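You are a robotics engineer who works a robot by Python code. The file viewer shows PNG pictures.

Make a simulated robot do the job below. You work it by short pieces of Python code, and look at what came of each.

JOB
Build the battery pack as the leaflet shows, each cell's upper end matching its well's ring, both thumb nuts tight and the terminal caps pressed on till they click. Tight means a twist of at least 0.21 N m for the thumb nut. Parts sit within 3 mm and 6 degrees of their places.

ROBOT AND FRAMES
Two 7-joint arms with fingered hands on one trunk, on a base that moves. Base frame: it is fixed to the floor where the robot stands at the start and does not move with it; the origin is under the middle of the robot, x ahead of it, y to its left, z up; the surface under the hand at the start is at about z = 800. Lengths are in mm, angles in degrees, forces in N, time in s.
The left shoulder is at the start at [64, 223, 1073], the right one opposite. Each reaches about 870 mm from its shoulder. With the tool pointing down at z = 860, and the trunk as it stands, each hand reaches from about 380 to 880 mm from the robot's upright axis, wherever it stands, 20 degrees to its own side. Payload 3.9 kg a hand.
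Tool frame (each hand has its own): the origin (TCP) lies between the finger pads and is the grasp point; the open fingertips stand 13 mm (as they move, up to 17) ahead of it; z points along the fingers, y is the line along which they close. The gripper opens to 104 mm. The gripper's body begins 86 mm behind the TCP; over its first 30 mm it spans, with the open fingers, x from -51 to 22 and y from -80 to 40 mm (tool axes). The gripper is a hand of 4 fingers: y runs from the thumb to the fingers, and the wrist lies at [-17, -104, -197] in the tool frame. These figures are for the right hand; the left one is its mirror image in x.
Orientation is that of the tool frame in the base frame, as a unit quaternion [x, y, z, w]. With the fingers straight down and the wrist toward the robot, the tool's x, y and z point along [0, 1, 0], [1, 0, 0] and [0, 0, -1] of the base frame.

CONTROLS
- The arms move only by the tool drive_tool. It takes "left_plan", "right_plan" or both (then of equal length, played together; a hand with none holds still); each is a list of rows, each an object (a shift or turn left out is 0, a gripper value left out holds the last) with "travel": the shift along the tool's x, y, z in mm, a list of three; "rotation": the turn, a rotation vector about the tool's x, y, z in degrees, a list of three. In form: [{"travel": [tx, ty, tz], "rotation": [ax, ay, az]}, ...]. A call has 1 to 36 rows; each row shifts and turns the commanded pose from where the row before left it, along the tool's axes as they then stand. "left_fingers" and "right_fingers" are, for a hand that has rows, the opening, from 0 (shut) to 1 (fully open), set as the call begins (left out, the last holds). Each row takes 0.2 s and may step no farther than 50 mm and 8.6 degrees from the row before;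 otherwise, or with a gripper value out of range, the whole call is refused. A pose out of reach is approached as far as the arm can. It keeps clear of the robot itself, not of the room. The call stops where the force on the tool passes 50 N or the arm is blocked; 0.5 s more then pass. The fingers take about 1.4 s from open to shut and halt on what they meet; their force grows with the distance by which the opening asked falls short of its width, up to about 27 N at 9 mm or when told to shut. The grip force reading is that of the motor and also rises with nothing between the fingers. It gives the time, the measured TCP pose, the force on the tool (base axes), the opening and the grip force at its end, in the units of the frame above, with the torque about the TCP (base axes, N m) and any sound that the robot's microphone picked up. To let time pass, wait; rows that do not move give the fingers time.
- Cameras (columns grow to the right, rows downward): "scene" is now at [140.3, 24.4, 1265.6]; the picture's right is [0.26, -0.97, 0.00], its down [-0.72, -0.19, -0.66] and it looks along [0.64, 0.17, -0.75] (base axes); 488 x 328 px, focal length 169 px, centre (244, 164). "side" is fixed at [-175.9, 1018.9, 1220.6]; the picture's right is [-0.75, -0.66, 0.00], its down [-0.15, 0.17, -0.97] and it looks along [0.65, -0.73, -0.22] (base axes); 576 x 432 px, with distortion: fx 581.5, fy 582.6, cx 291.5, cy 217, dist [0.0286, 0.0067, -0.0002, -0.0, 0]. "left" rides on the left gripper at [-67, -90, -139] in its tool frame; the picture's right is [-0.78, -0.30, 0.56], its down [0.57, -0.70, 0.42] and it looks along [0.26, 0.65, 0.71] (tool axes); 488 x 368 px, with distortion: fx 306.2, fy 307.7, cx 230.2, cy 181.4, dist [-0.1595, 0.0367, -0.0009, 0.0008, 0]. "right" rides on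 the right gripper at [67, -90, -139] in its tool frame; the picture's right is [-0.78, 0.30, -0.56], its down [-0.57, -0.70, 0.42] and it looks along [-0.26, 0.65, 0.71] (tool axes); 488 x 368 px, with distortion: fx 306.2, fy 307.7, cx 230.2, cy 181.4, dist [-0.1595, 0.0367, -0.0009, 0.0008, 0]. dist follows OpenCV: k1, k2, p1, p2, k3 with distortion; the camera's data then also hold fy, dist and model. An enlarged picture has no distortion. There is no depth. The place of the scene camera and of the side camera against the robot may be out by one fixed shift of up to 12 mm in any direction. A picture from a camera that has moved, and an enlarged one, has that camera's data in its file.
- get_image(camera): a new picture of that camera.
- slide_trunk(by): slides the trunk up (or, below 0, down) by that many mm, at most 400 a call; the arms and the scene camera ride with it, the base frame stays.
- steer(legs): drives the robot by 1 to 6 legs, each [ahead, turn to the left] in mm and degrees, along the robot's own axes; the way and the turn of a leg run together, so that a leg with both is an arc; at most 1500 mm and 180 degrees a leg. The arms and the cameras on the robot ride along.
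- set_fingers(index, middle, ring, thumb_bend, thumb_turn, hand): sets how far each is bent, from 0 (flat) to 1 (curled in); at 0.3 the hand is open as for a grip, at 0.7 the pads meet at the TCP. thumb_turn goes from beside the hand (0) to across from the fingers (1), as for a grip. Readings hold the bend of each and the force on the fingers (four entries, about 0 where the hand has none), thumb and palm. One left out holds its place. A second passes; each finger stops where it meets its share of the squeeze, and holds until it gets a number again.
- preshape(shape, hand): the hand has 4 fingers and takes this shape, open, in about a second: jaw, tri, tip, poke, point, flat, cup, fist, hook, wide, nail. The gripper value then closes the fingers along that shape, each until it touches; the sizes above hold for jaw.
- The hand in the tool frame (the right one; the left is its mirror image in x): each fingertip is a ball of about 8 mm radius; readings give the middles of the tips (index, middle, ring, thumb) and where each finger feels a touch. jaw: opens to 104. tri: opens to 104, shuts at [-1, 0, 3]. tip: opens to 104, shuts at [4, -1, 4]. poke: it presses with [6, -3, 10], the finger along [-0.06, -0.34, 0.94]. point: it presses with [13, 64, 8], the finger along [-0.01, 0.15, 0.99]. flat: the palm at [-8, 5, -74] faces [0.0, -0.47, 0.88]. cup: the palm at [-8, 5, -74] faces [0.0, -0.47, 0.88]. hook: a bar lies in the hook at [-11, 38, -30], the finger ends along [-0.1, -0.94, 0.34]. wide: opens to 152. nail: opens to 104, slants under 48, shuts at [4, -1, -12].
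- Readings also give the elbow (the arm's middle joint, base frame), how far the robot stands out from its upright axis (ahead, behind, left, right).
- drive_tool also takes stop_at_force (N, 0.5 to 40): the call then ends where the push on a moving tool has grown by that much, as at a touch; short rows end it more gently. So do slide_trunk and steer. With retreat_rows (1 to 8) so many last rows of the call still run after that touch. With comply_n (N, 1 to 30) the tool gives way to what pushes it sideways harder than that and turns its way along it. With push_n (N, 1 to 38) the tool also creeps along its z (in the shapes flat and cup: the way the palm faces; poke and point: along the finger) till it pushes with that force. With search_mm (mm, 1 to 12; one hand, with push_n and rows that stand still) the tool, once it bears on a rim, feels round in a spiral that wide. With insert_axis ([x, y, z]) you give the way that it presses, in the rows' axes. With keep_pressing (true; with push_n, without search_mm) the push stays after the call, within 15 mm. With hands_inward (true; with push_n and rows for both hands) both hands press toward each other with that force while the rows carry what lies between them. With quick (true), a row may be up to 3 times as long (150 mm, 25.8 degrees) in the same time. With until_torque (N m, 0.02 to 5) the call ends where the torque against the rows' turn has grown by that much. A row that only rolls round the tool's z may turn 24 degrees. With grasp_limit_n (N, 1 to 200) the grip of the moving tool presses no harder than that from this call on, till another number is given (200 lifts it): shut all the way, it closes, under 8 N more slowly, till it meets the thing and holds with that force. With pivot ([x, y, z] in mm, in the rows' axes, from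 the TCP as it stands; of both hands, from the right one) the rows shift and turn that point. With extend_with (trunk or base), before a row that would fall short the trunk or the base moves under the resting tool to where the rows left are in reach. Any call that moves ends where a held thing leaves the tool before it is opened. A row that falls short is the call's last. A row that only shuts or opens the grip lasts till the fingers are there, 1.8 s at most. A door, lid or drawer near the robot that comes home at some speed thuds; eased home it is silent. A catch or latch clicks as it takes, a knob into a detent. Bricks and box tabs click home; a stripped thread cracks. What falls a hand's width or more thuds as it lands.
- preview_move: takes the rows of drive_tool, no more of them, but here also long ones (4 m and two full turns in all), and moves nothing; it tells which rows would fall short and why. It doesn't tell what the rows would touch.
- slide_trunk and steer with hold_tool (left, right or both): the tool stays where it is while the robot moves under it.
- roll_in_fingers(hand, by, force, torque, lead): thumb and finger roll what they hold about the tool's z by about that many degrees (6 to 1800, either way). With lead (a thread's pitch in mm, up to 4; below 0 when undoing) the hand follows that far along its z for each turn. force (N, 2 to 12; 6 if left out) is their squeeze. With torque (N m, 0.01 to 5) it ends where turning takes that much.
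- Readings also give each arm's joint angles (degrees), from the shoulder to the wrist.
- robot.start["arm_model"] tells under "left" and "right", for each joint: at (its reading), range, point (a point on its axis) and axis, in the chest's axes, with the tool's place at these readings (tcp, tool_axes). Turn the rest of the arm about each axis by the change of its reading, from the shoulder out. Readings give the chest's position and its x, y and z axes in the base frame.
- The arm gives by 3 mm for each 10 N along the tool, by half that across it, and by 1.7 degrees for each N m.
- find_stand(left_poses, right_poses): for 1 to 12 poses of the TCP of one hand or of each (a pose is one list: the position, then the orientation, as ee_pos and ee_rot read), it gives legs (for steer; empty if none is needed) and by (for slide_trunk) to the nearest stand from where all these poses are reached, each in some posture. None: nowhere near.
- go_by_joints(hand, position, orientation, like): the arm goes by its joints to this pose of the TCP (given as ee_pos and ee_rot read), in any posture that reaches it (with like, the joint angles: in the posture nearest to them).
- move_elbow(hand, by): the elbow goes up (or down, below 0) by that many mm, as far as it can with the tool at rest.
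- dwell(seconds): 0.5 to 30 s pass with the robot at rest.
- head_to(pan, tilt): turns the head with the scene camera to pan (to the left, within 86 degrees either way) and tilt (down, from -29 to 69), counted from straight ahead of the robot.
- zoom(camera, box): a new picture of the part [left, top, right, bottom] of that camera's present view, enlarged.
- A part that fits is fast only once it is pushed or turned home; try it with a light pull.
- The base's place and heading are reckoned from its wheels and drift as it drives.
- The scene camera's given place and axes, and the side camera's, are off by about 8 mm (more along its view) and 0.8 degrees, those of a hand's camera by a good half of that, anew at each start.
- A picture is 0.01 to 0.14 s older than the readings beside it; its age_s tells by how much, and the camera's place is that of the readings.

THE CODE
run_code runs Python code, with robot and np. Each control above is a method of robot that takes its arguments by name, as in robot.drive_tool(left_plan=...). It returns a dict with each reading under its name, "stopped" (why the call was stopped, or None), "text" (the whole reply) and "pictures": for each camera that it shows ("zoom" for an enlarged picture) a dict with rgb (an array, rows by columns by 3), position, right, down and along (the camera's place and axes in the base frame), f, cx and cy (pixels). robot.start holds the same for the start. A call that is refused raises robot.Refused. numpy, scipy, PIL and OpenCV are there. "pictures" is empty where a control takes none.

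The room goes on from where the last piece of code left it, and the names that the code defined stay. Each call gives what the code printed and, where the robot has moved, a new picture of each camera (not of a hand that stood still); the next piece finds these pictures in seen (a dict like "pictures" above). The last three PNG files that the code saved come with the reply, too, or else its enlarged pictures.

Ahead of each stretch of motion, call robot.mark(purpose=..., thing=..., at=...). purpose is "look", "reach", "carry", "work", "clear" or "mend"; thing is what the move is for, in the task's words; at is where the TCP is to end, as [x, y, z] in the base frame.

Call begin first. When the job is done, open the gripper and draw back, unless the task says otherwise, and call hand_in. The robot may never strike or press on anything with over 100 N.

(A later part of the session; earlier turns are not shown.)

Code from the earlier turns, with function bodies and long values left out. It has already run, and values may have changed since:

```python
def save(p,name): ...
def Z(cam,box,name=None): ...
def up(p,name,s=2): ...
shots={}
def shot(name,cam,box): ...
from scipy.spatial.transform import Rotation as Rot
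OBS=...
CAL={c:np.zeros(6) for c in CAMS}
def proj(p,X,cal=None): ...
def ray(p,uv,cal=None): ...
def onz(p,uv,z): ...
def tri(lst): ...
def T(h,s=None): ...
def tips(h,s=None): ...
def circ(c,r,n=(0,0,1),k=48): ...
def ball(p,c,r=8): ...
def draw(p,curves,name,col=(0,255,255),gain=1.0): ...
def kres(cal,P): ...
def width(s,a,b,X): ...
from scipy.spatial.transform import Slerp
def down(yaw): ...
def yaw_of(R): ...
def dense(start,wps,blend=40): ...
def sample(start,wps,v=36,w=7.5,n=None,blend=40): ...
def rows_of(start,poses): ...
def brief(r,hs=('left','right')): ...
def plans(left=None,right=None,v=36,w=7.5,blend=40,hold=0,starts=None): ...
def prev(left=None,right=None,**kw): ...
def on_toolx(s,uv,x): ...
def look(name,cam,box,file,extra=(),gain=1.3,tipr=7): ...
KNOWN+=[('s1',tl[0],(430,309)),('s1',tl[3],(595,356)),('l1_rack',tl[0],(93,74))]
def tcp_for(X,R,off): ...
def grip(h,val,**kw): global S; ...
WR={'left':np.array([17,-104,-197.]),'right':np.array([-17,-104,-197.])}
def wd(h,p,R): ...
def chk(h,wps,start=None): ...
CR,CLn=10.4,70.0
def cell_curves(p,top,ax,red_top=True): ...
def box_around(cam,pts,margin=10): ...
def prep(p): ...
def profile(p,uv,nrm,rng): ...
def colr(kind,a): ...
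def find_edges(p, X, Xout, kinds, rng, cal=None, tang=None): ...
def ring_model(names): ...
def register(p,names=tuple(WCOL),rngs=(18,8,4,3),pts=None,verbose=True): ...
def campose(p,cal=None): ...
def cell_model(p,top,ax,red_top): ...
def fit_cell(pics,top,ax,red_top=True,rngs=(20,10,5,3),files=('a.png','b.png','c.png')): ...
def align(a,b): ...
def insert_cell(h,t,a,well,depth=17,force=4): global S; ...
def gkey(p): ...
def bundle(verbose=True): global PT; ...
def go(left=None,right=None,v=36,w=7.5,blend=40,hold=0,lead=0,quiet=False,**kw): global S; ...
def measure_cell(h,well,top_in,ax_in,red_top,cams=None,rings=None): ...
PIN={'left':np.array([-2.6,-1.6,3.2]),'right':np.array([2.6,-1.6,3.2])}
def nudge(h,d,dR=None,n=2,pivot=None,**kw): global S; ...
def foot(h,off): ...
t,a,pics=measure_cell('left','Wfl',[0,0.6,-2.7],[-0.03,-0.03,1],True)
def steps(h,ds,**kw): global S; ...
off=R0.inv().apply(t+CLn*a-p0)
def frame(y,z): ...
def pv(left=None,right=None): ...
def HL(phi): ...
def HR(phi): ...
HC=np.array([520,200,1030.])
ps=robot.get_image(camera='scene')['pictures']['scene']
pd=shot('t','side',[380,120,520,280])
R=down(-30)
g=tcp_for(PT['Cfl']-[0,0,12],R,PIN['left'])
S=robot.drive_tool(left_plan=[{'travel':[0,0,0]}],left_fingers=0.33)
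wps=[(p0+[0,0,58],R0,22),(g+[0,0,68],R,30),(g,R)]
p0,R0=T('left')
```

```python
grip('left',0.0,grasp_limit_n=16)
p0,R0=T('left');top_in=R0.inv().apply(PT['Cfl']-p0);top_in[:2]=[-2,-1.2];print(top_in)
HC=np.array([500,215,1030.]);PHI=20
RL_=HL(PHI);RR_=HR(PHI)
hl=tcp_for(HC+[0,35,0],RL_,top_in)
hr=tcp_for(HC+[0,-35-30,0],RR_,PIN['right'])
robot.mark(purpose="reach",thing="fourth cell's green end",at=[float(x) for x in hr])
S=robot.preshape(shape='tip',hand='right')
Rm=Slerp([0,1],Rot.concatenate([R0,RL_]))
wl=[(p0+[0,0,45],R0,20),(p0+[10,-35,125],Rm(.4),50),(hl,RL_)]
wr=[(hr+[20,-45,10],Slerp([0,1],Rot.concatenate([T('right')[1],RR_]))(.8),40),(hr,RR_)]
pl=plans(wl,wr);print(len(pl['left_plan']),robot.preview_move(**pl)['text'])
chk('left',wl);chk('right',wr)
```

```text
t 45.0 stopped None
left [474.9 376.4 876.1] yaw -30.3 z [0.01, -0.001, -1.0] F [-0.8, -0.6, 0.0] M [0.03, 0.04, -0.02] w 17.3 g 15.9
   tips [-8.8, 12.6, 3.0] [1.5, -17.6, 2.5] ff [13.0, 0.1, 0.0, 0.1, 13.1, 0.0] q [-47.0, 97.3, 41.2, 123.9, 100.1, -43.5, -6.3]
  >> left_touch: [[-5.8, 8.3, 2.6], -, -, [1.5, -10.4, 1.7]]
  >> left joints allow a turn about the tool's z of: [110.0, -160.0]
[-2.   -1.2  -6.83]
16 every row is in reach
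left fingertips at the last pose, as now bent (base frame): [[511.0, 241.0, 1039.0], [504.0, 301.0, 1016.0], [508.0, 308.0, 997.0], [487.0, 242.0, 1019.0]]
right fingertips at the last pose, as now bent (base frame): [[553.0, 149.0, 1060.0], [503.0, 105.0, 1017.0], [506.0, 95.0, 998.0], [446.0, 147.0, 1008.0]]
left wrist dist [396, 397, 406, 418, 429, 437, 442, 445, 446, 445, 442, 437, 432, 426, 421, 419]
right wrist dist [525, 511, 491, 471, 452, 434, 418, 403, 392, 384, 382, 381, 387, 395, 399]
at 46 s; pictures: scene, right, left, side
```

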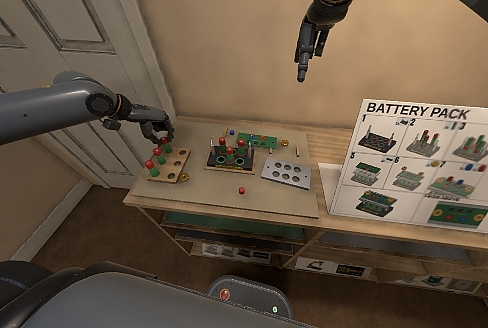

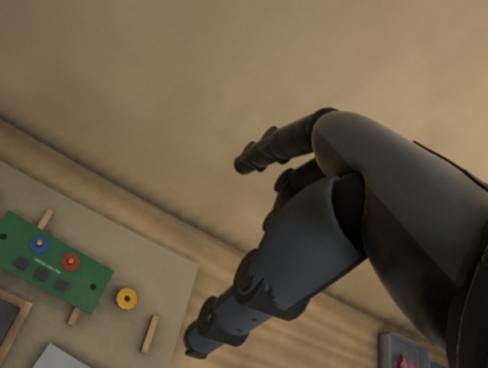

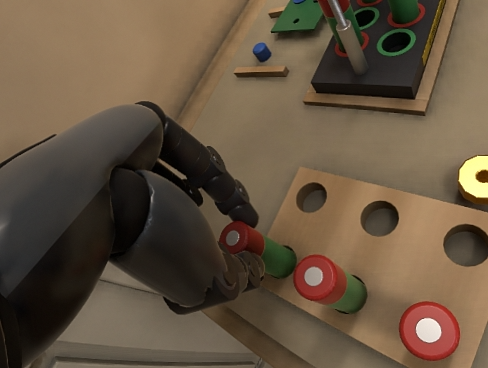

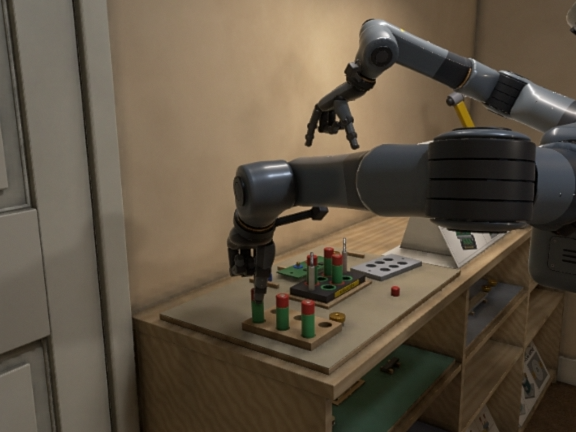

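```python
LA,LB=np.array([374,-160,808.]),np.array([524,-144,1065.])
def leafgap(path):
    out=[]
    for p,R in path:
        m=1e9
        for q in (WR['right'],np.array([-17,-75,-155.]),np.array([-17,0,-100.])):
            w=p+R.apply(q);s=np.clip((w-LA)@(LB-LA)/((LB-LA)@(LB-LA)),0,1);m=min(m,np.linalg.norm(w-LA-s*(LB-LA)))
        out.append(int(m))
    return out
gaps=leafgap(sample(T('right'),wr));print(gaps)
assert min(gaps)>95
robot.mark(purpose="carry",thing="fourth cell, to turn it over between the hands",at=[float(x) for x in hl])
go(left=wl,right=wr,right_fingers=0.38)
print(S['right_elbow'],S['left_elbow'],S['chest position'])
```

```text
[187, 180, 170, 160, 151, 138, 124, 114, 107, 104, 97, 97, 103, 110, 114]
t 49.5 stopped None
left [ 504.2  243.6 1027.1] yaw 0.1 z [0.002, -1.0, 0.0] F [-0.2, 0.2, -0.1] M [-0.01, 0.01, -0.02] w 15.8 g 16.1
   tips [-8.7, 13.0, 3.7] [0.3, -15.8, 1.6] ff [13.8, 0.0, 0.0, 0.0, 14.1, 0.0] q [-7.0, 53.6, 19.8, 116.7, 142.4, -44.4, 6.4]
right [ 504.5  146.  1029.3] yaw 0.0 z [0.001, 1.0, -0.004] F [-0.2, 0.5, 0.2] M [0.03, 0.0, 0.02] w 39.1 g 0.1
   tips [8.6, 27.3, 4.1] [0.3, -29.6, 2.9] ff [0.0, 0.0, 0.0, 0.0, 0.1, 0.0] q [35.1, 33.7, -37.0, 111.2, -143.7, 10.0, -91.2]
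  >> left_touch: [[-5.6, 8.1, 3.9], -, -, [-0.7, -11.2, 1.8]]
  >> left joints allow a turn about the tool's z of: [120.0, -80.0]
  >> right joints allow a turn about the tool's z of: [250.0, -140.0]
   err left [ 2.39  0.43 -1.43] [-0.02  0.19  0.11]
   err right [ 2.11 -0.8   1.2 ] [-0.23  0.08 -0.04]
[262.7, -346.6, 884.2] [67.9, 463.8, 906.3] [0.5, 0.7, 1070.6]
at 50 s; pictures: scene, right, left, side
```

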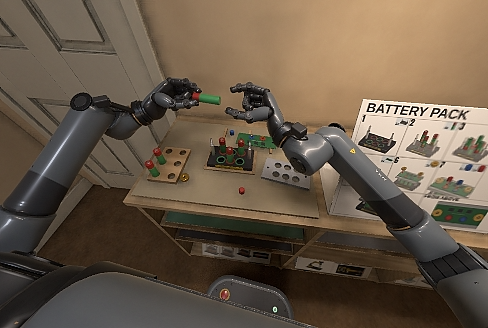

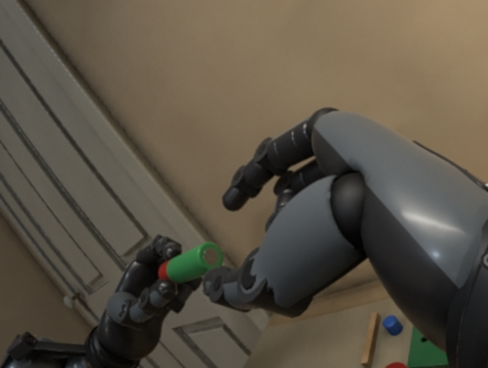

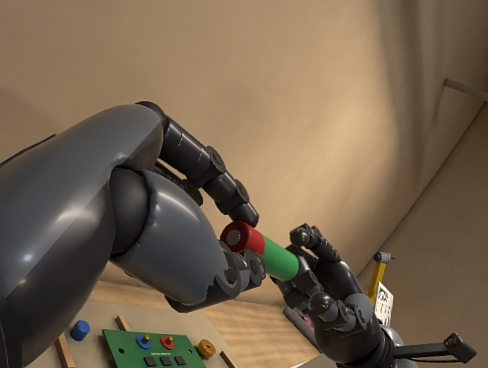

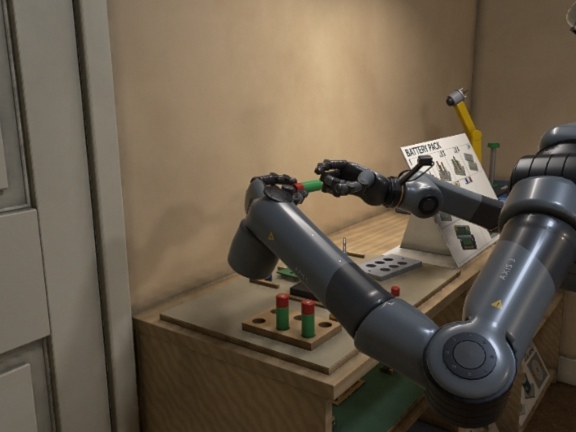

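```python
p0,R0=T('left');top=p0+R0.apply(top_in);ax=R0.apply([-0.02,-0.03,1]);tr=tips('right')
pics=[shot('x_'+cam,cam,box_around(cam,[top,top+ax*70,tr[0],tr[3]],m)) for cam,m in (('left',25),('scene',10),('side',14))]
t,a=fit_cell(pics,top,ax,True,files=())
print('in tool',R0.inv().apply(t-p0),R0.inv().apply(a))
for p,f in zip(pics[1:],('a.png','b.png')):
    draw(p,cell_curves(p,t,a)+[ball(p,x,7) for x in list(tr[[0,3]])+list(tips('left')[[0,3]])],f,gain=1.6)
p=look('r1','right',[120,150,440,368],'c.png',gain=1.6)
draw(p,cell_curves(p,t,a)+[ball(p,x,7) for x in list(tr[[0,3]])+list(tips('left')[[0,3]])]+[PT['capB'],t+a*70],'c.png',gain=1.6)
print(proj(p,tr[[0,3]]),proj(p,t+a*70))
```

```text
top [ 502.12  250.45 1027.95] bottom [ 505.07  180.54 1025.81] tilt 88.25
in tool [-1.5  -1.65 -6.85] [0.04 0.03 1.  ]
r1 {'Bfl': (858, 534), 'BhL': (897, 604), 'Bnl': (849, 692), 'SLt': (444, 731), 'SRt': (896, 731), 'capB': (777, 536)}
[[335.39 180.48]
 [290.85 406.47]] [273.77 331.89]
at 50 s; pictures: a.png, b.png, c.png
```

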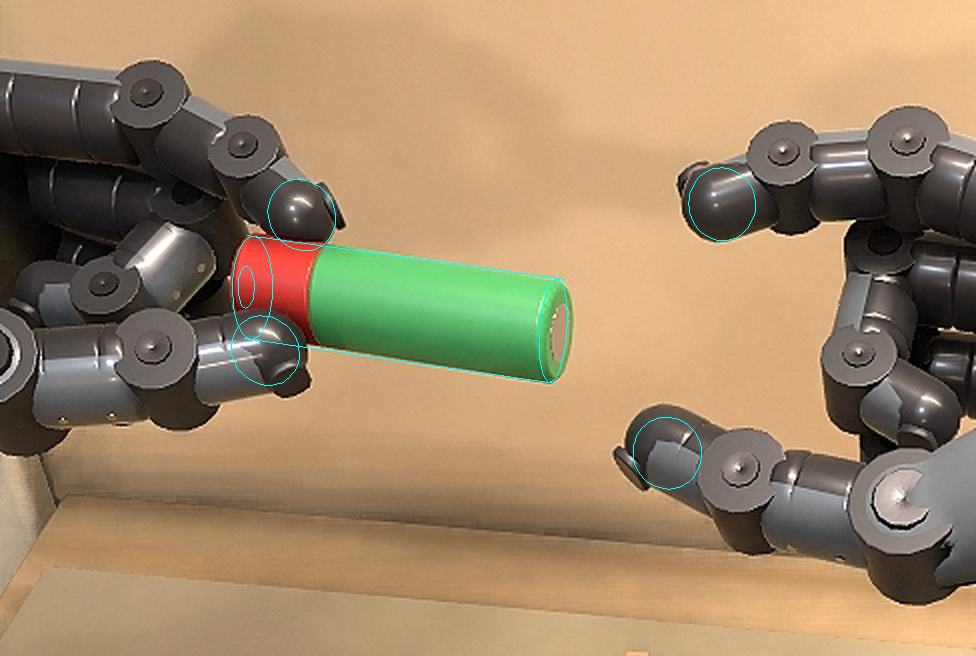

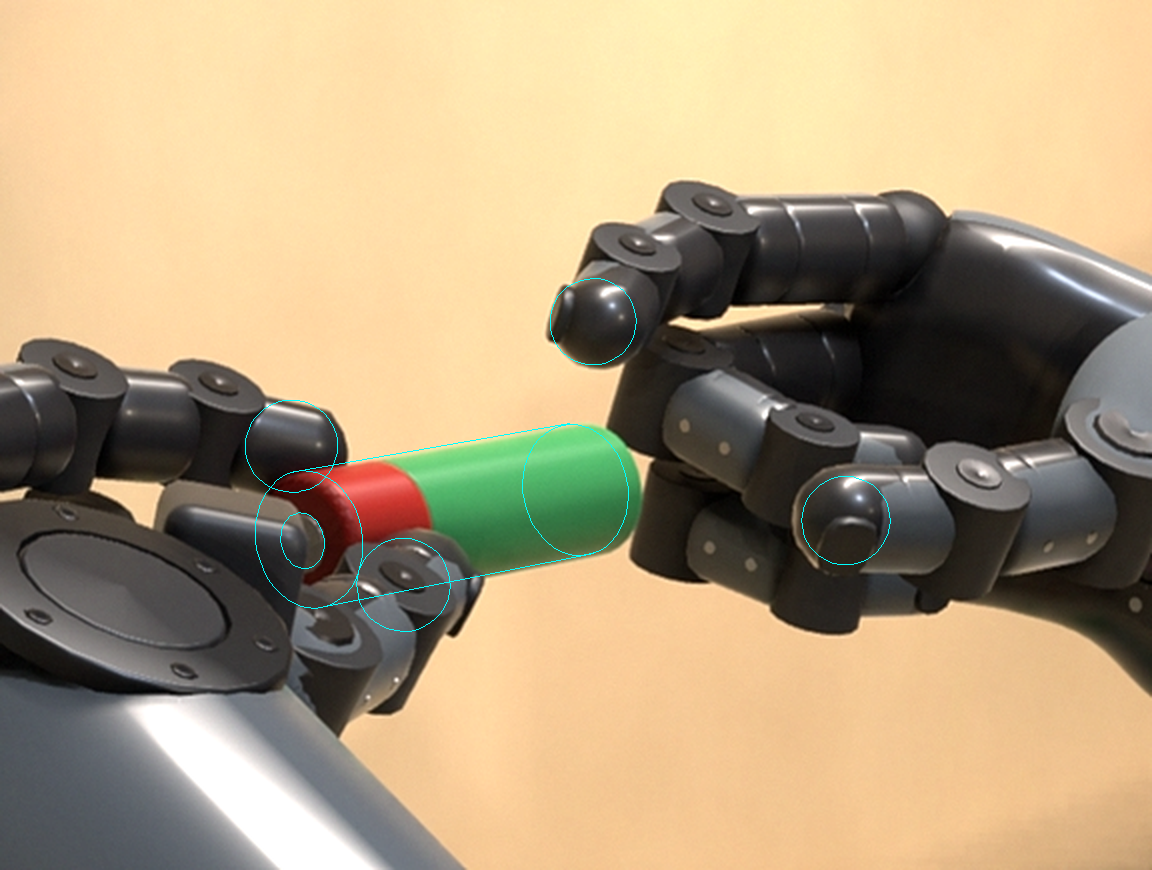

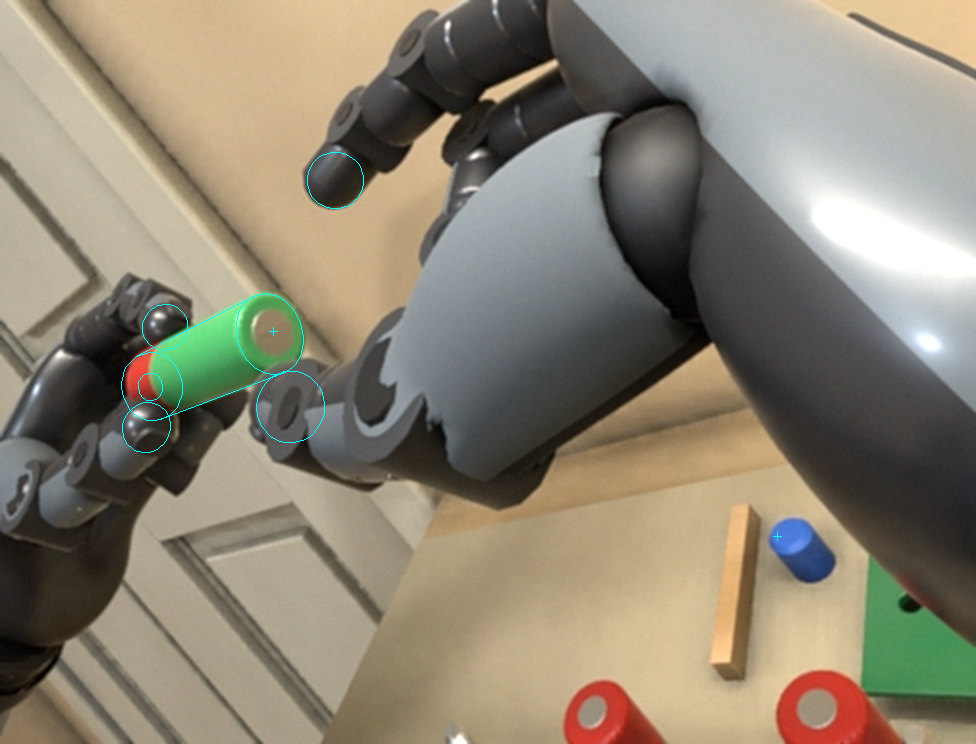

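```python
OBS['r1']=dict(capB=(793,536),BhL=(910,602),Bnl=(862,693))
KNOWN+=[('r1',tr[0],(333,180)),('r1',t+a*70,(272,332)),('x_scene',tr[0],(719,204)),('x_scene',tr[3],(661,440)),('x_side',tr[0],(599,323)),('x_side',tr[3],(837,520))]
def take_over(t,a,depth=8.0):
    end=t+a*CLn;pr,Rr=T('right');R=align(Rr.apply([0,0,1]),-a)*Rr
    g=tcp_for(end-a*depth,R,PIN['right'])
    wps=[(g+a*20,R,8),(g,R)]
    print(robot.preview_move(**plans(right=wps,v=14))['text'])
    robot.mark(purpose="reach",thing="the cell's green end",at=[float(x) for x in g])
    go(right=wps,v=14)
    pr,Rr=T('right');e=Rr.inv().apply(end-a*depth-pr)-PIN['right'];print('pinch error (tool)',e)
    return e
e=take_over(t,a)
if abs(e[0])<1.8 and abs(e[1])<2 and abs(e[2])<2.5:
    grip('right',0.0,grasp_limit_n=16);brief(S,['left'])
look('x2','scene',[170,70,270,135],'a.png',gain=1.5);
```

```text
every row is in reach
right fingertips at the last pose, as now bent (base frame): [[527.0, 190.0, 1042.0], [508.0, 141.0, 1011.0], [511.0, 133.0, 991.0], [478.0, 188.0, 1014.0]]
t 50.9 stopped None
right [ 506.5  186.6 1024.4] yaw 1.9 z [-0.044, 0.999, 0.031] F [0.5, -0.2, 1.2] M [0.01, 0.02, 0.01] w 39.1 g 0.0
   tips [8.6, 27.3, 4.1] [0.3, -29.6, 2.9] ff [0.1, 0.1, 0.1, 0.0, 0.0, 0.0] q [38.8, 27.7, -40.9, 104.5, -144.9, 6.6, -91.4]
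  >> left_touch: [[-6.0, 8.3, 2.8], -, -, [-0.3, -9.6, 3.1]]
  >> right joints allow a turn about the tool's z of: [220.0, -140.0]
   err right [-0.75  1.11  0.34] [ 0.01 -0.01  0.11]
pinch error (tool) [-0.53  0.56 -1.14]
t 52.6 stopped None
right [ 506.7  186.6 1024.4] yaw 1.9 z [-0.044, 0.999, 0.031] F [-0.2, 0.9, -0.2] M [0.0, 0.04, 0.0] w 14.7 g 16.3
   tips [7.9, 12.0, 3.7] [-1.4, -18.1, 0.8] ff [12.9, 0.0, 0.0, 0.0, 13.3, 0.0] q [38.8, 27.6, -40.8, 104.5, -145.0, 6.7, -91.4]
  >> left_touch: [[-6.1, 8.9, 3.5], -, -, [1.7, -10.0, 2.1]]
  >> right_touch: [[4.8, 6.8, 4.1], -, -, [-1.1, -12.3, 1.4]]
  >> right joints allow a turn about the tool's z of: [220.0, -140.0]
t 52.6 stopped None
left [ 503.3  243.7 1026.8] yaw -0.0 z [0.0, -1.0, -0.002] F [-1.7, 0.1, -1.6] M [0.08, -0.02, 0.02] w 15.8 g 16.3
   tips [-8.7, 13.0, 3.7] [0.8, -15.9, 3.0] ff [13.8, 0.1, 0.0, 0.1, 14.0, 0.0] q [-7.0, 53.6, 19.7, 116.7, 142.4, -44.5, 6.3]
  >> left_touch: [[-6.1, 8.9, 3.5], -, -, [1.7, -10.0, 2.1]]
  >> right_touch: [[4.8, 6.8, 4.1], -, -, [-1.1, -12.3, 1.4]]
  >> right joints allow a turn about the tool's z of: [220.0, -140.0]
x2 {'Bfl': (673, 623), 'Tb': (799, 647), 'capB': (606, 608)}
at 53 s; pictures: scene, right, side, a.png
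```

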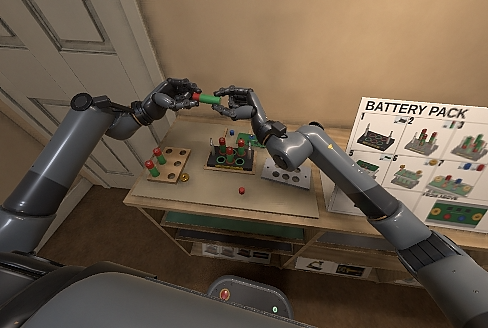

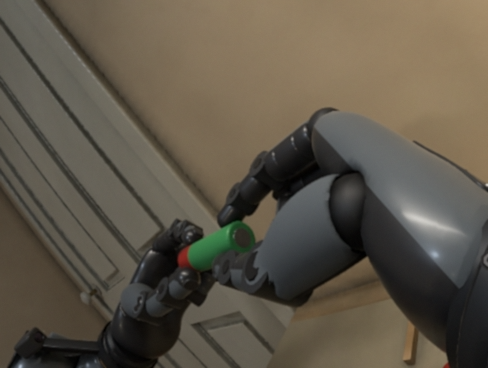

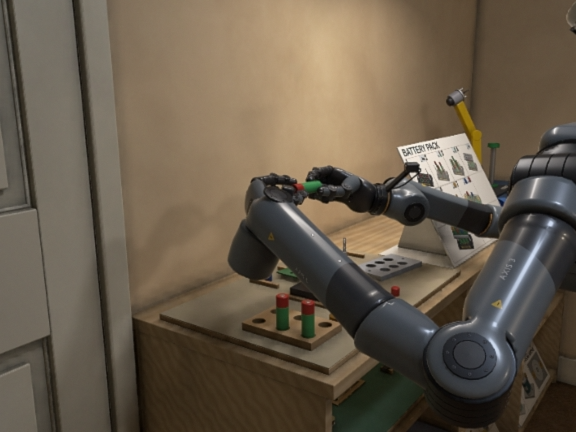

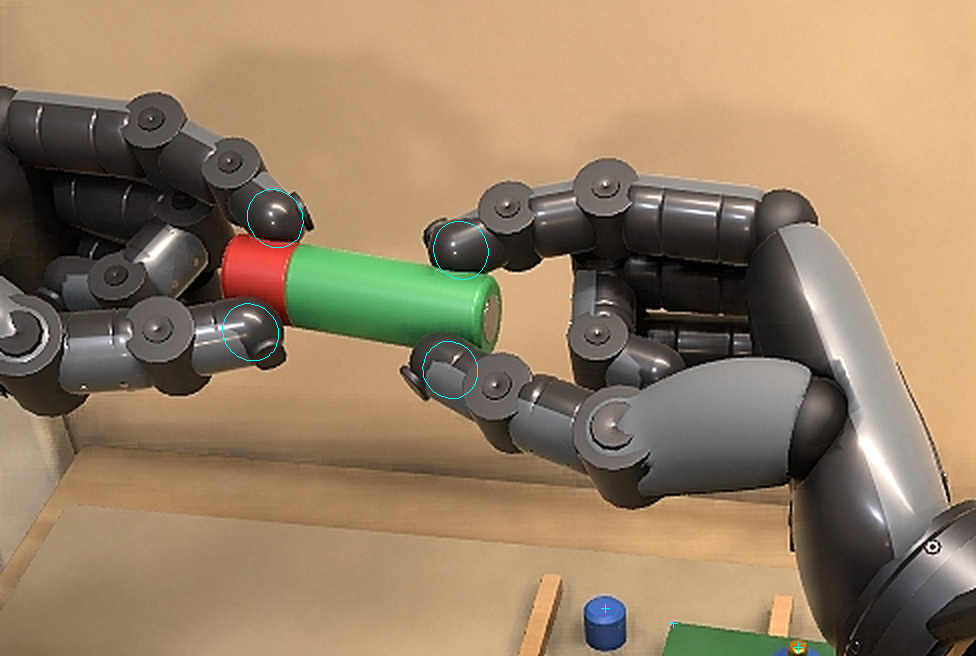

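```python
bundle(verbose=False);print(CAL['right'],PT['Wfm'])
def pass_on(well,yaw,nextcell,nyaw,topr,via_left=None):
    global S
    pl,Rl=T('left');pr,Rr=T('right');R=down(yaw);hov=tcp_for(PT[well]+[0,0,82],R,topr)
    sr=Slerp([0,1],Rot.concatenate([Rr,R]))
    wr=[(pr+[0,-6,0],Rr,3),((pr+hov)/2*[1,1,0]+[0,-8,1035],sr(.55),30),(hov+[0,0,92],R,22),(hov,R)]
    if nextcell:
        Rn=down(nyaw);g=tcp_for(PT[nextcell]-[0,0,11],Rn,PIN['left']);sl=Slerp([0,1],Rot.concatenate([Rl,Rn]))
        wl=[(pl+[0,40,0],Rl,18),(np.array([(pl[0]+g[0])/2,g[1]-15,1010]),sl(.55),40),(g+[0,0,62],Rn,25),(g,Rn)]
    else: wl=via_left
    return wl,wr,hov
pr,Rr=T('right');topr=np.array([2.0,-2.2,-5.5])
wl,wr,hov=pass_on('Wfm',27,'Cml',-42,topr)
pl=plans(wl,wr);print(len(pl['left_plan']),robot.preview_move(**pl)['text']);chk('left',wl);chk('right',wr)
n=len(pl['left_plan'])
for (a_,Ra),(b_,Rb) in zip(sample(T('left'),wl,n=n),sample(T('right'),wr,n=n)): print(a_.round(),(b_+Rb.apply(topr+[0,0,70])).round(),int(np.linalg.norm(a_-b_-Rb.apply(topr+[0,0,70]))))
```

```text
[-1.43  0.2  -9.17 -0.28 -0.48  0.37] [513.39 158.4  832.38]
18 every row is in reach
left fingertips at the last pose, as now bent (base frame): [[429.0, 356.0, 871.0], [430.0, 381.0, 933.0], [442.0, 396.0, 940.0], [413.0, 382.0, 873.0]]
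right fingertips at the last pose, as now bent (base frame): [[522.0, 170.0, 904.0], [517.0, 146.0, 959.0], [522.0, 127.0, 967.0], [499.0, 148.0, 906.0]]
left wrist dist [424, 438, 447, 453, 458, 462, 464, 464, 461, 455, 446, 434, 418, 401, 384, 375, 374, 374]
right wrist dist [425, 419, 413, 411, 411, 415, 421, 430, 441, 452, 465, 478, 492, 496, 490, 487, 486]
[ 503.  252. 1027.] [ 501.  244. 1028.] 8
[ 502.  278. 1026.] [ 501.  243. 1022.] 35
[ 498.  292. 1025.] [ 502.  240. 1016.] 53
[ 494.  302. 1023.] [ 502.  236. 1010.] 67
[ 488.  312. 1020.] [ 503.  231. 1004.] 84
[ 483.  322. 1018.] [504. 225. 998.] 101
[ 477.  332. 1015.] [504. 219. 992.] 118
[ 472.  340. 1011.] [505. 212. 985.] 135
[ 466.  347. 1006.] [506. 204. 978.] 151
[460. 354. 998.] [507. 196. 970.] 167
[453. 360. 988.] [509. 188. 962.] 182
[447. 363. 977.] [510. 180. 953.] 195
[440. 366. 964.] [511. 171. 944.] 208
[434. 368. 952.] [513. 162. 935.] 221
[429. 370. 940.] [513. 158. 911.] 229
[425. 372. 909.] [513. 158. 878.] 232
[425. 372. 883.] [513. 158. 853.] 232
[425. 372. 875.] [513. 158. 844.] 232
at 53 s; pictures: scene, side
```

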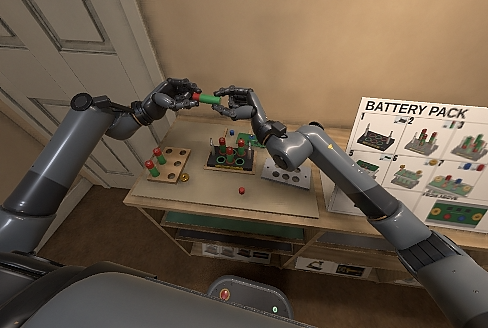

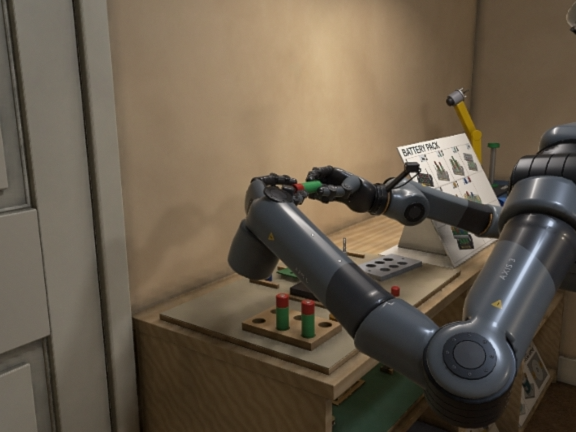

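```python
def in_right(files=('a.png',)):
    pr,Rr=T('right');top=pr+Rr.apply([2,-2.2,-5.5]);ax=Rr.apply([0,0,1])
    pics=[shot('x_'+cam,cam,box_around(cam,[top,top+ax*70],m)) for cam,m in (('scene',12),('side',14),('right',25),('left',25))]
    t,a=fit_cell(pics,top,ax,False,files=files)
    print('in right tool',Rr.inv().apply(t-pr),Rr.inv().apply(a))
    return Rr.inv().apply(t-pr),Rr.inv().apply(a)
robot.mark(purpose="clear",thing="fourth cell's red end",at=[float(x) for x in T('left')[0]+[0,40,0]])
grip('left',0.35);brief(S,['right'])
topr,axr=in_right(('a.png','b.png','c.png'))
```

```text
t 54.0 stopped None
left [ 503.3  244.  1027. ] yaw 0.1 z [0.002, -1.0, -0.002] F [-0.3, 0.1, 0.3] M [0.0, -0.01, -0.01] w 36.8 g 0.2
   tips [-8.5, 24.4, 4.3] [1.6, -27.1, 3.0] ff [0.0, 0.0, 0.0, 0.0, 0.0, 0.1] q [-7.0, 53.6, 19.8, 116.6, 142.4, -44.5, 6.3]
  >> right_touch: [[4.7, 6.5, 3.5], -, -, [-1.4, -12.4, 2.0]]
  >> left joints allow a turn about the tool's z of: [120.0, -80.0]
t 54.0 stopped None
right [ 506.7  186.4 1024.2] yaw 1.9 z [-0.044, 0.999, 0.031] F [1.4, -0.3, -1.0] M [-0.01, -0.02, 0.03] w 13.8 g 16.1
   tips [8.6, 11.3, 4.3] [-2.6, -18.3, 1.8] ff [15.1, 0.1, 0.0, 0.0, 15.8, 0.0] q [38.8, 27.8, -40.9, 104.5, -144.9, 6.6, -91.4]
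  >> right_touch: [[4.7, 6.5, 3.5], -, -, [-1.4, -12.4, 2.0]]
  >> left joints allow a turn about the tool's z of: [120.0, -80.0]
 cell scene n 57 inl 50 med 1.17 bias 0.85
 cell side n 21 inl 12 med 1.7 bias 1.7
 cell right n 37 inl 35 med 1.15 bias -0.91
 top [ 503.04  178.36 1024.06] bottom [ 503.88  248.35 1024.08] tilt 89.98
in right tool [ 1.47 -3.73 -7.87] [-0.05  0.04  1.  ]
at 54 s; pictures: scene, left, side, a.png, b.png, c.png
```

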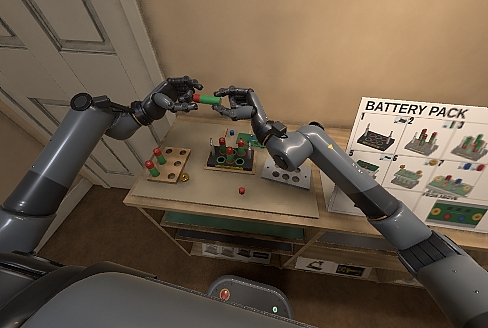

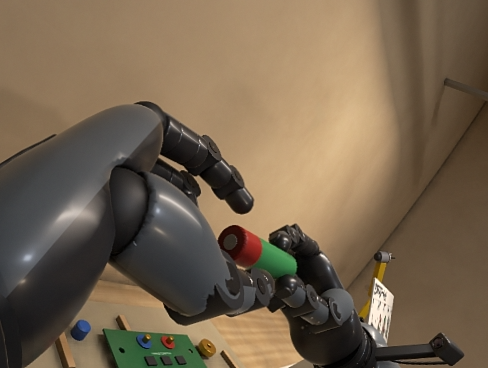

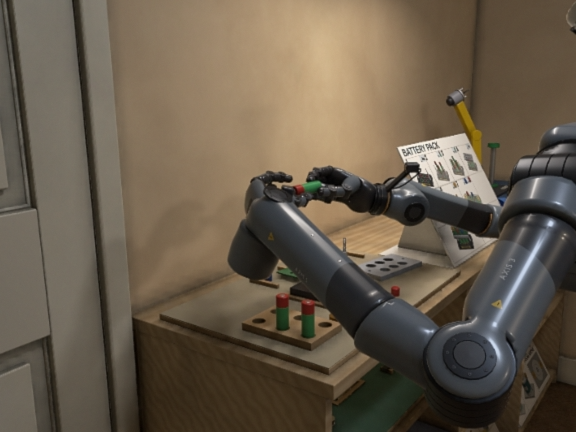

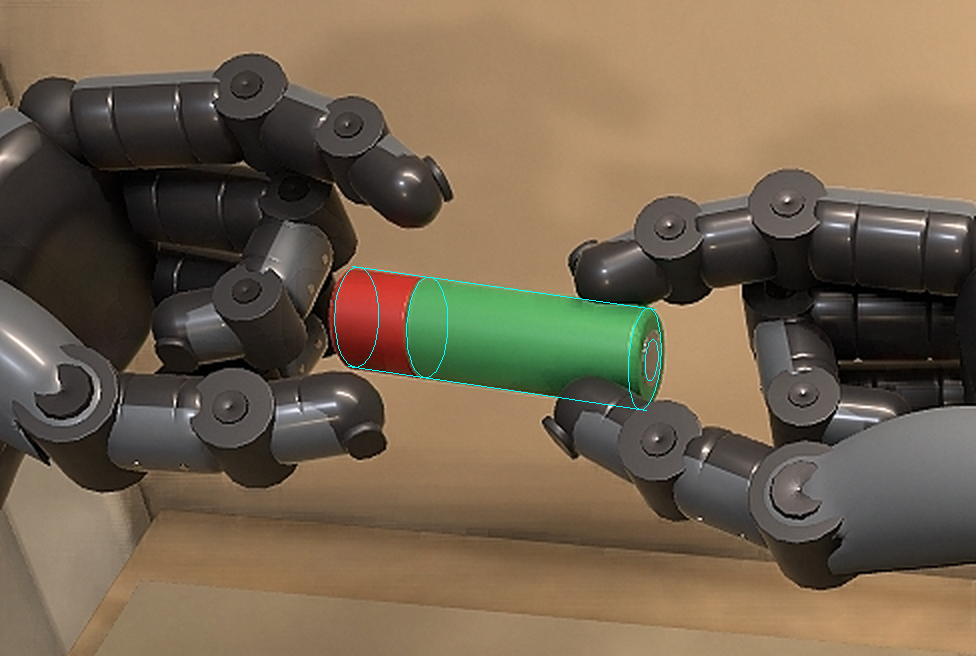

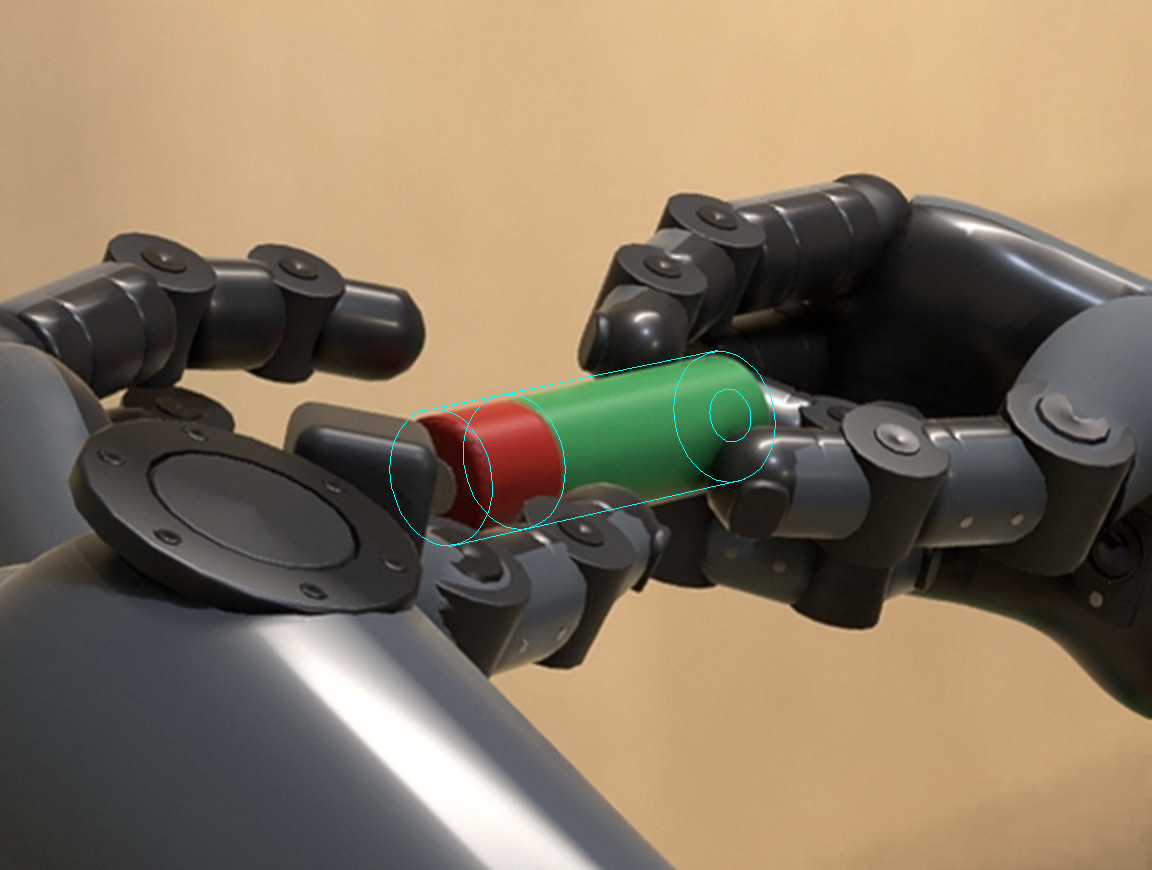

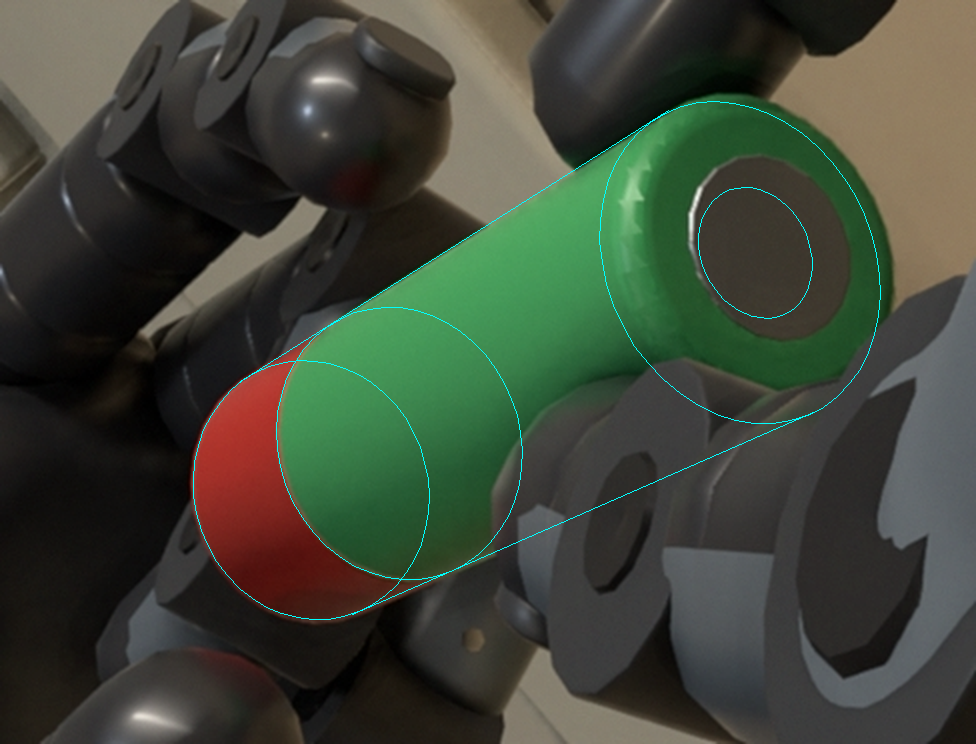

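```python
def pass_on(well,yaw,nextcell,nyaw,topr,axr,via_left=None):
    pl,Rl=T('left');pr,Rr=T('right');R=down(yaw);R=align(R.apply(axr),[0,0,-1])*R;hov=tcp_for(PT[well]+[0,0,82],R,topr)
    sr=Slerp([0,1],Rot.concatenate([Rr,R]))
    wr=[(pr+[0,-14,0],Rr,6),((pr+hov)/2*[1,1,0]+[0,-12,1030],sr(.55),30),(hov+[0,0,92],R,22),(hov,R)]
    if nextcell:
        Rn=down(nyaw);g=tcp_for(PT[nextcell]-[0,0,11],Rn,PIN['left']);sl=Slerp([0,1],Rot.concatenate([Rl,Rn]))
        wl=[(pl+[0,40,0],Rl,18),(np.array([(pl[0]+g[0])/2,g[1]-15,1010]),sl(.55),40),(g+[0,0,66],Rn,22),(g,Rn)]
    else: wl=via_left
    return wl,wr,hov
wl,wr,hov=pass_on('Wfm',27,'Cml',-42,topr,axr)
robot.mark(purpose="carry",thing="fourth cell, green end up",at=[float(x) for x in hov-[0,0,26]])
go(left=wl,right=wr,v=32)
t,a,pics=measure_cell('right','Wfm',topr,axr,False)
```

```text
t 57.9 stopped None
left [424.9 370.7 874.3] yaw -42.2 z [0.001, 0.003, -1.0] F [-0.5, -0.1, 1.4] M [-0.02, -0.01, -0.02] w 37.3 g 0.0
   tips [-8.5, 24.4, 4.3] [1.6, -27.1, 3.0] ff [0.0, 0.0, 0.0, 0.1, 0.0, 0.0] q [-24.6, 70.3, 31.6, 130.1, 93.6, -71.0, -19.7]
right [516.1 159.2 904.1] yaw 27.1 z [-0.059, 0.029, -0.998] F [0.5, -0.3, -0.9] M [0.01, 0.0, 0.0] w 13.3 g 15.7
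   tips [8.6, 11.3, 4.3] [-0.3, -17.1, 2.6] ff [15.6, 0.0, 0.1, 0.0, 15.3, 0.0] q [94.5, 30.5, -75.7, 86.3, -107.5, 64.5, -125.1]
  >> right_touch: [[5.6, 6.5, 4.0], -, -, [0.8, -11.5, 2.3]]
  >> left joints allow a turn about the tool's z of: [180.0, -50.0]
  >> right joints allow a turn about the tool's z of: [100.0, -30.0]
   err left [-0.38 -0.86 -0.51] [ 0.15 -0.06 -0.2 ]
   err right [-0.81  0.23 -2.19] [0.33 0.01 0.  ]
 reg right [-0.36 -0.63  1.14 -0.24  0.48 -0.19] n 131 inl 95 med 0.79 bias out/in -0.17 0.79
 reg scene [-0.09 -0.11  0.09  0.    0.02  0.02] n 236 inl 222 med 0.35 bias out/in -0.3 -0.16
 reg side [-0.09  0.09 -0.14  0.    0.01  0.01] n 178 inl 143 med 0.78 bias out/in -0.42 -1.2
 cell right n 14 inl 11 med 0.83 bias 0.03
 cell scene n 36 inl 30 med 0.55 bias -0.01
 cell side n 28 inl 17 med 1.12 bias 0.65
 top [515.85 158.65 911.14] bottom [510.06 159.98 841.39] tilt 4.86
 well [513.39 158.4  832.38] foot-well [-3.33  1.58  9.01] in tool [-0.   -0.75 -7.02] [ 0.   -0.03  1.  ]
at 58 s; pictures: scene, right, left, side, a.png, b.png, c.png
```

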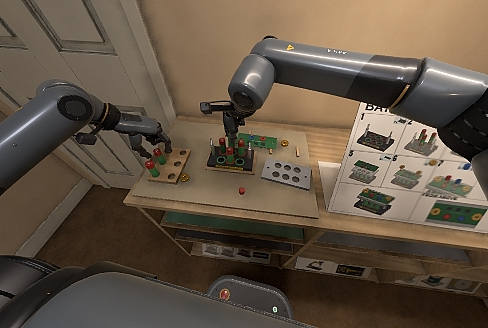

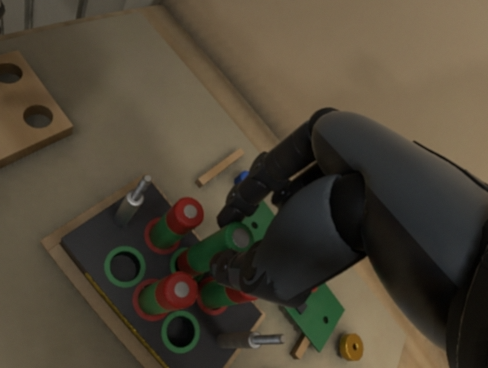

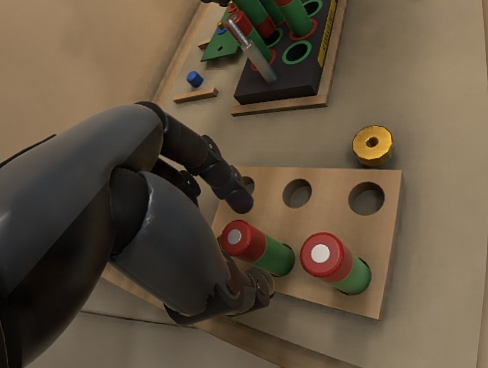

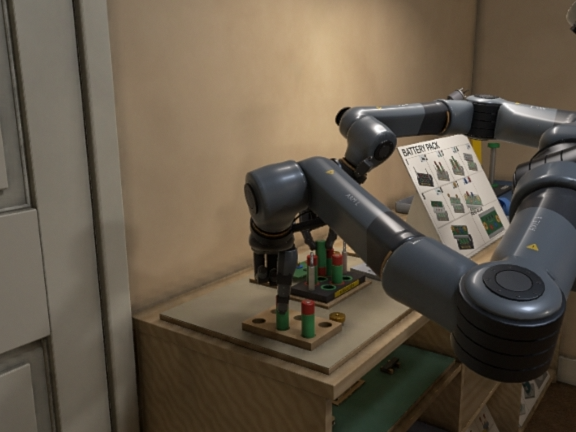

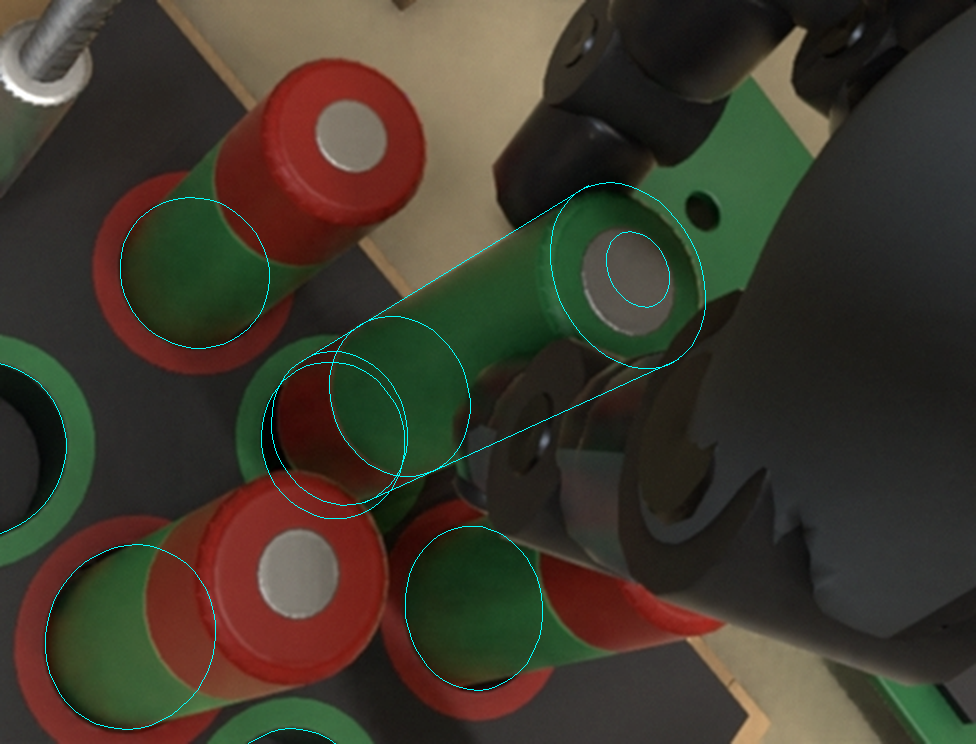

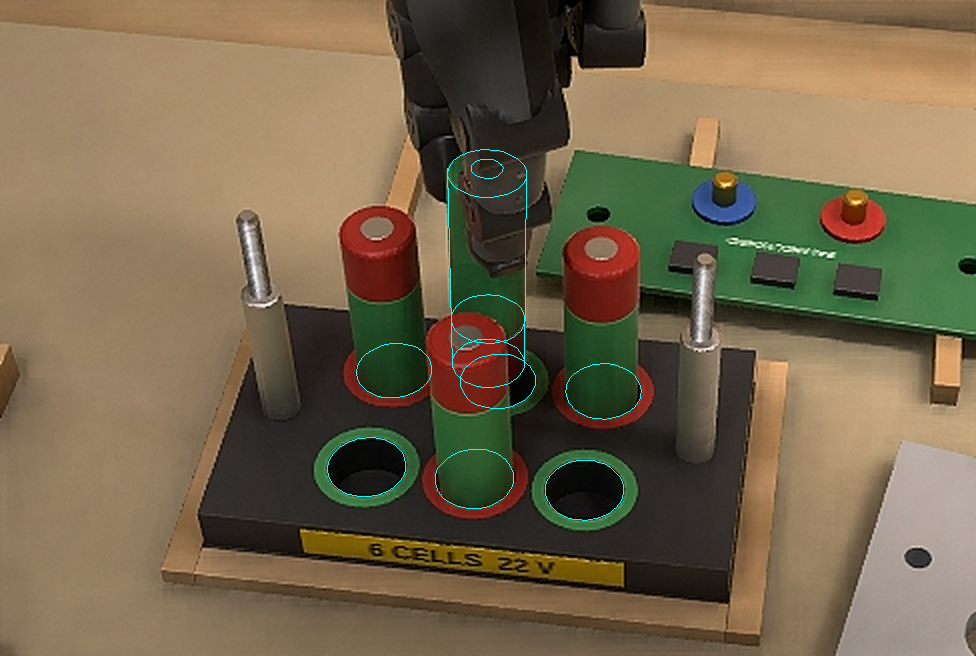

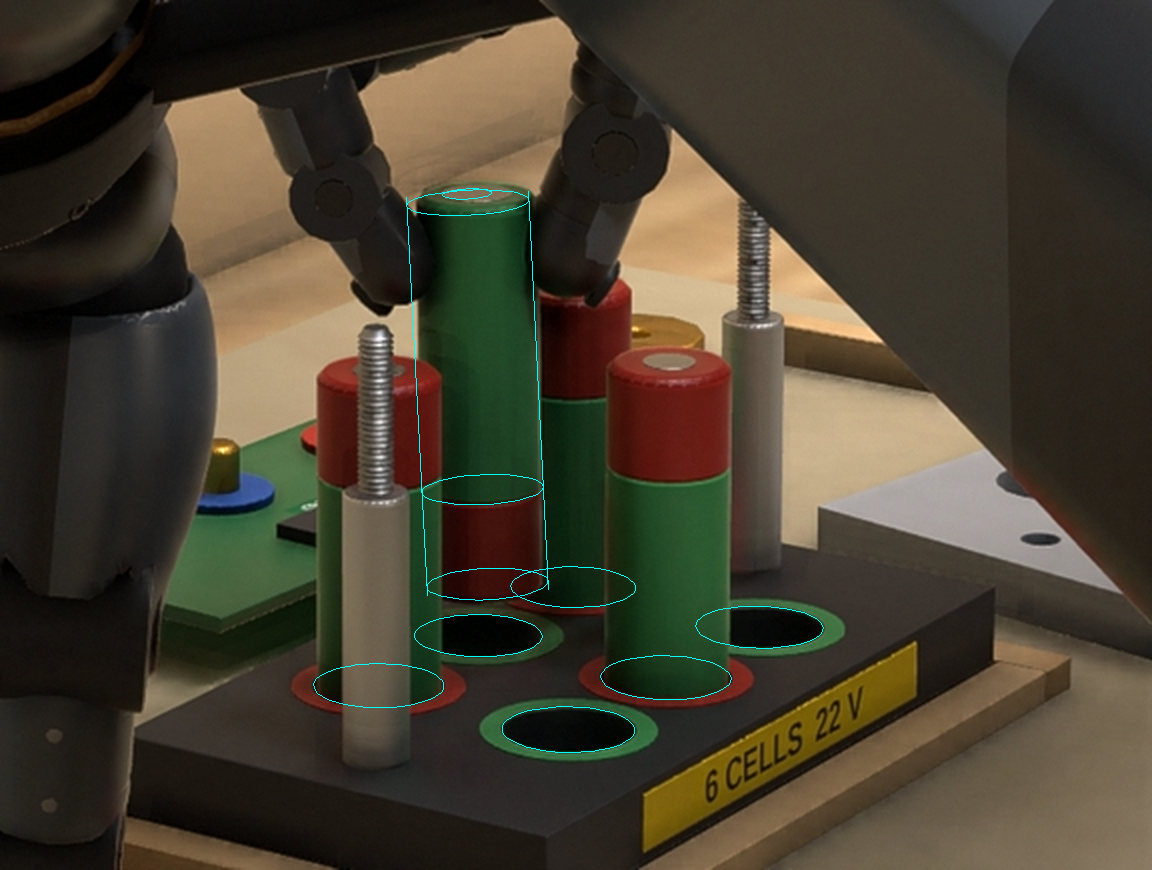

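```python
for c in ('right','scene','side'): shots['g1_'+c]=shots['m_'+c]
p=shot('r2','right',[30,140,400,368]);register(p,names=('Wnl','Wnr','Wfl','Wnm'));up(p,'a.png')
print({k:tuple(int(round(a)) for a in proj(p,PT[k])) for k in PT if 0<proj(p,PT[k])[0]<976 and 0<proj(p,PT[k])[1]<744})
up(shots['g1_side'],'b.png')
```

```text
reg right [ 1.09  0.    1.27 -0.12  0.19  0.04] n 172 inl 128 med 0.82 bias out/in -0.62 -0.52
{'Bfl': (609, 243), 'Bfr': (815, 513), 'BhL': (590, 302), 'BhR': (768, 536), 'Bnl': (526, 314), 'Bnr': (758, 622), 'Hfl': (343, 197), 'Hfr': (611, 517), 'Hnl': (118, 340), 'N2': (848, 613), 'Pfl': (649, 670), 'Rfr': (149, 67), 'SLs': (309, 238), 'SLt': (339, 193), 'SRs': (596, 582), 'SRt': (663, 579), 'Tb': (679, 353), 'Tr': (740, 434), 'Wfl': (375, 328), 'Wfm': (434, 399), 'Wfr': (495, 471), 'Wnl': (283, 403), 'Wnm': (348, 483), 'Wnr': (415, 563), 'capB': (575, 193)}
at 58 s; pictures: a.png, b.png
```

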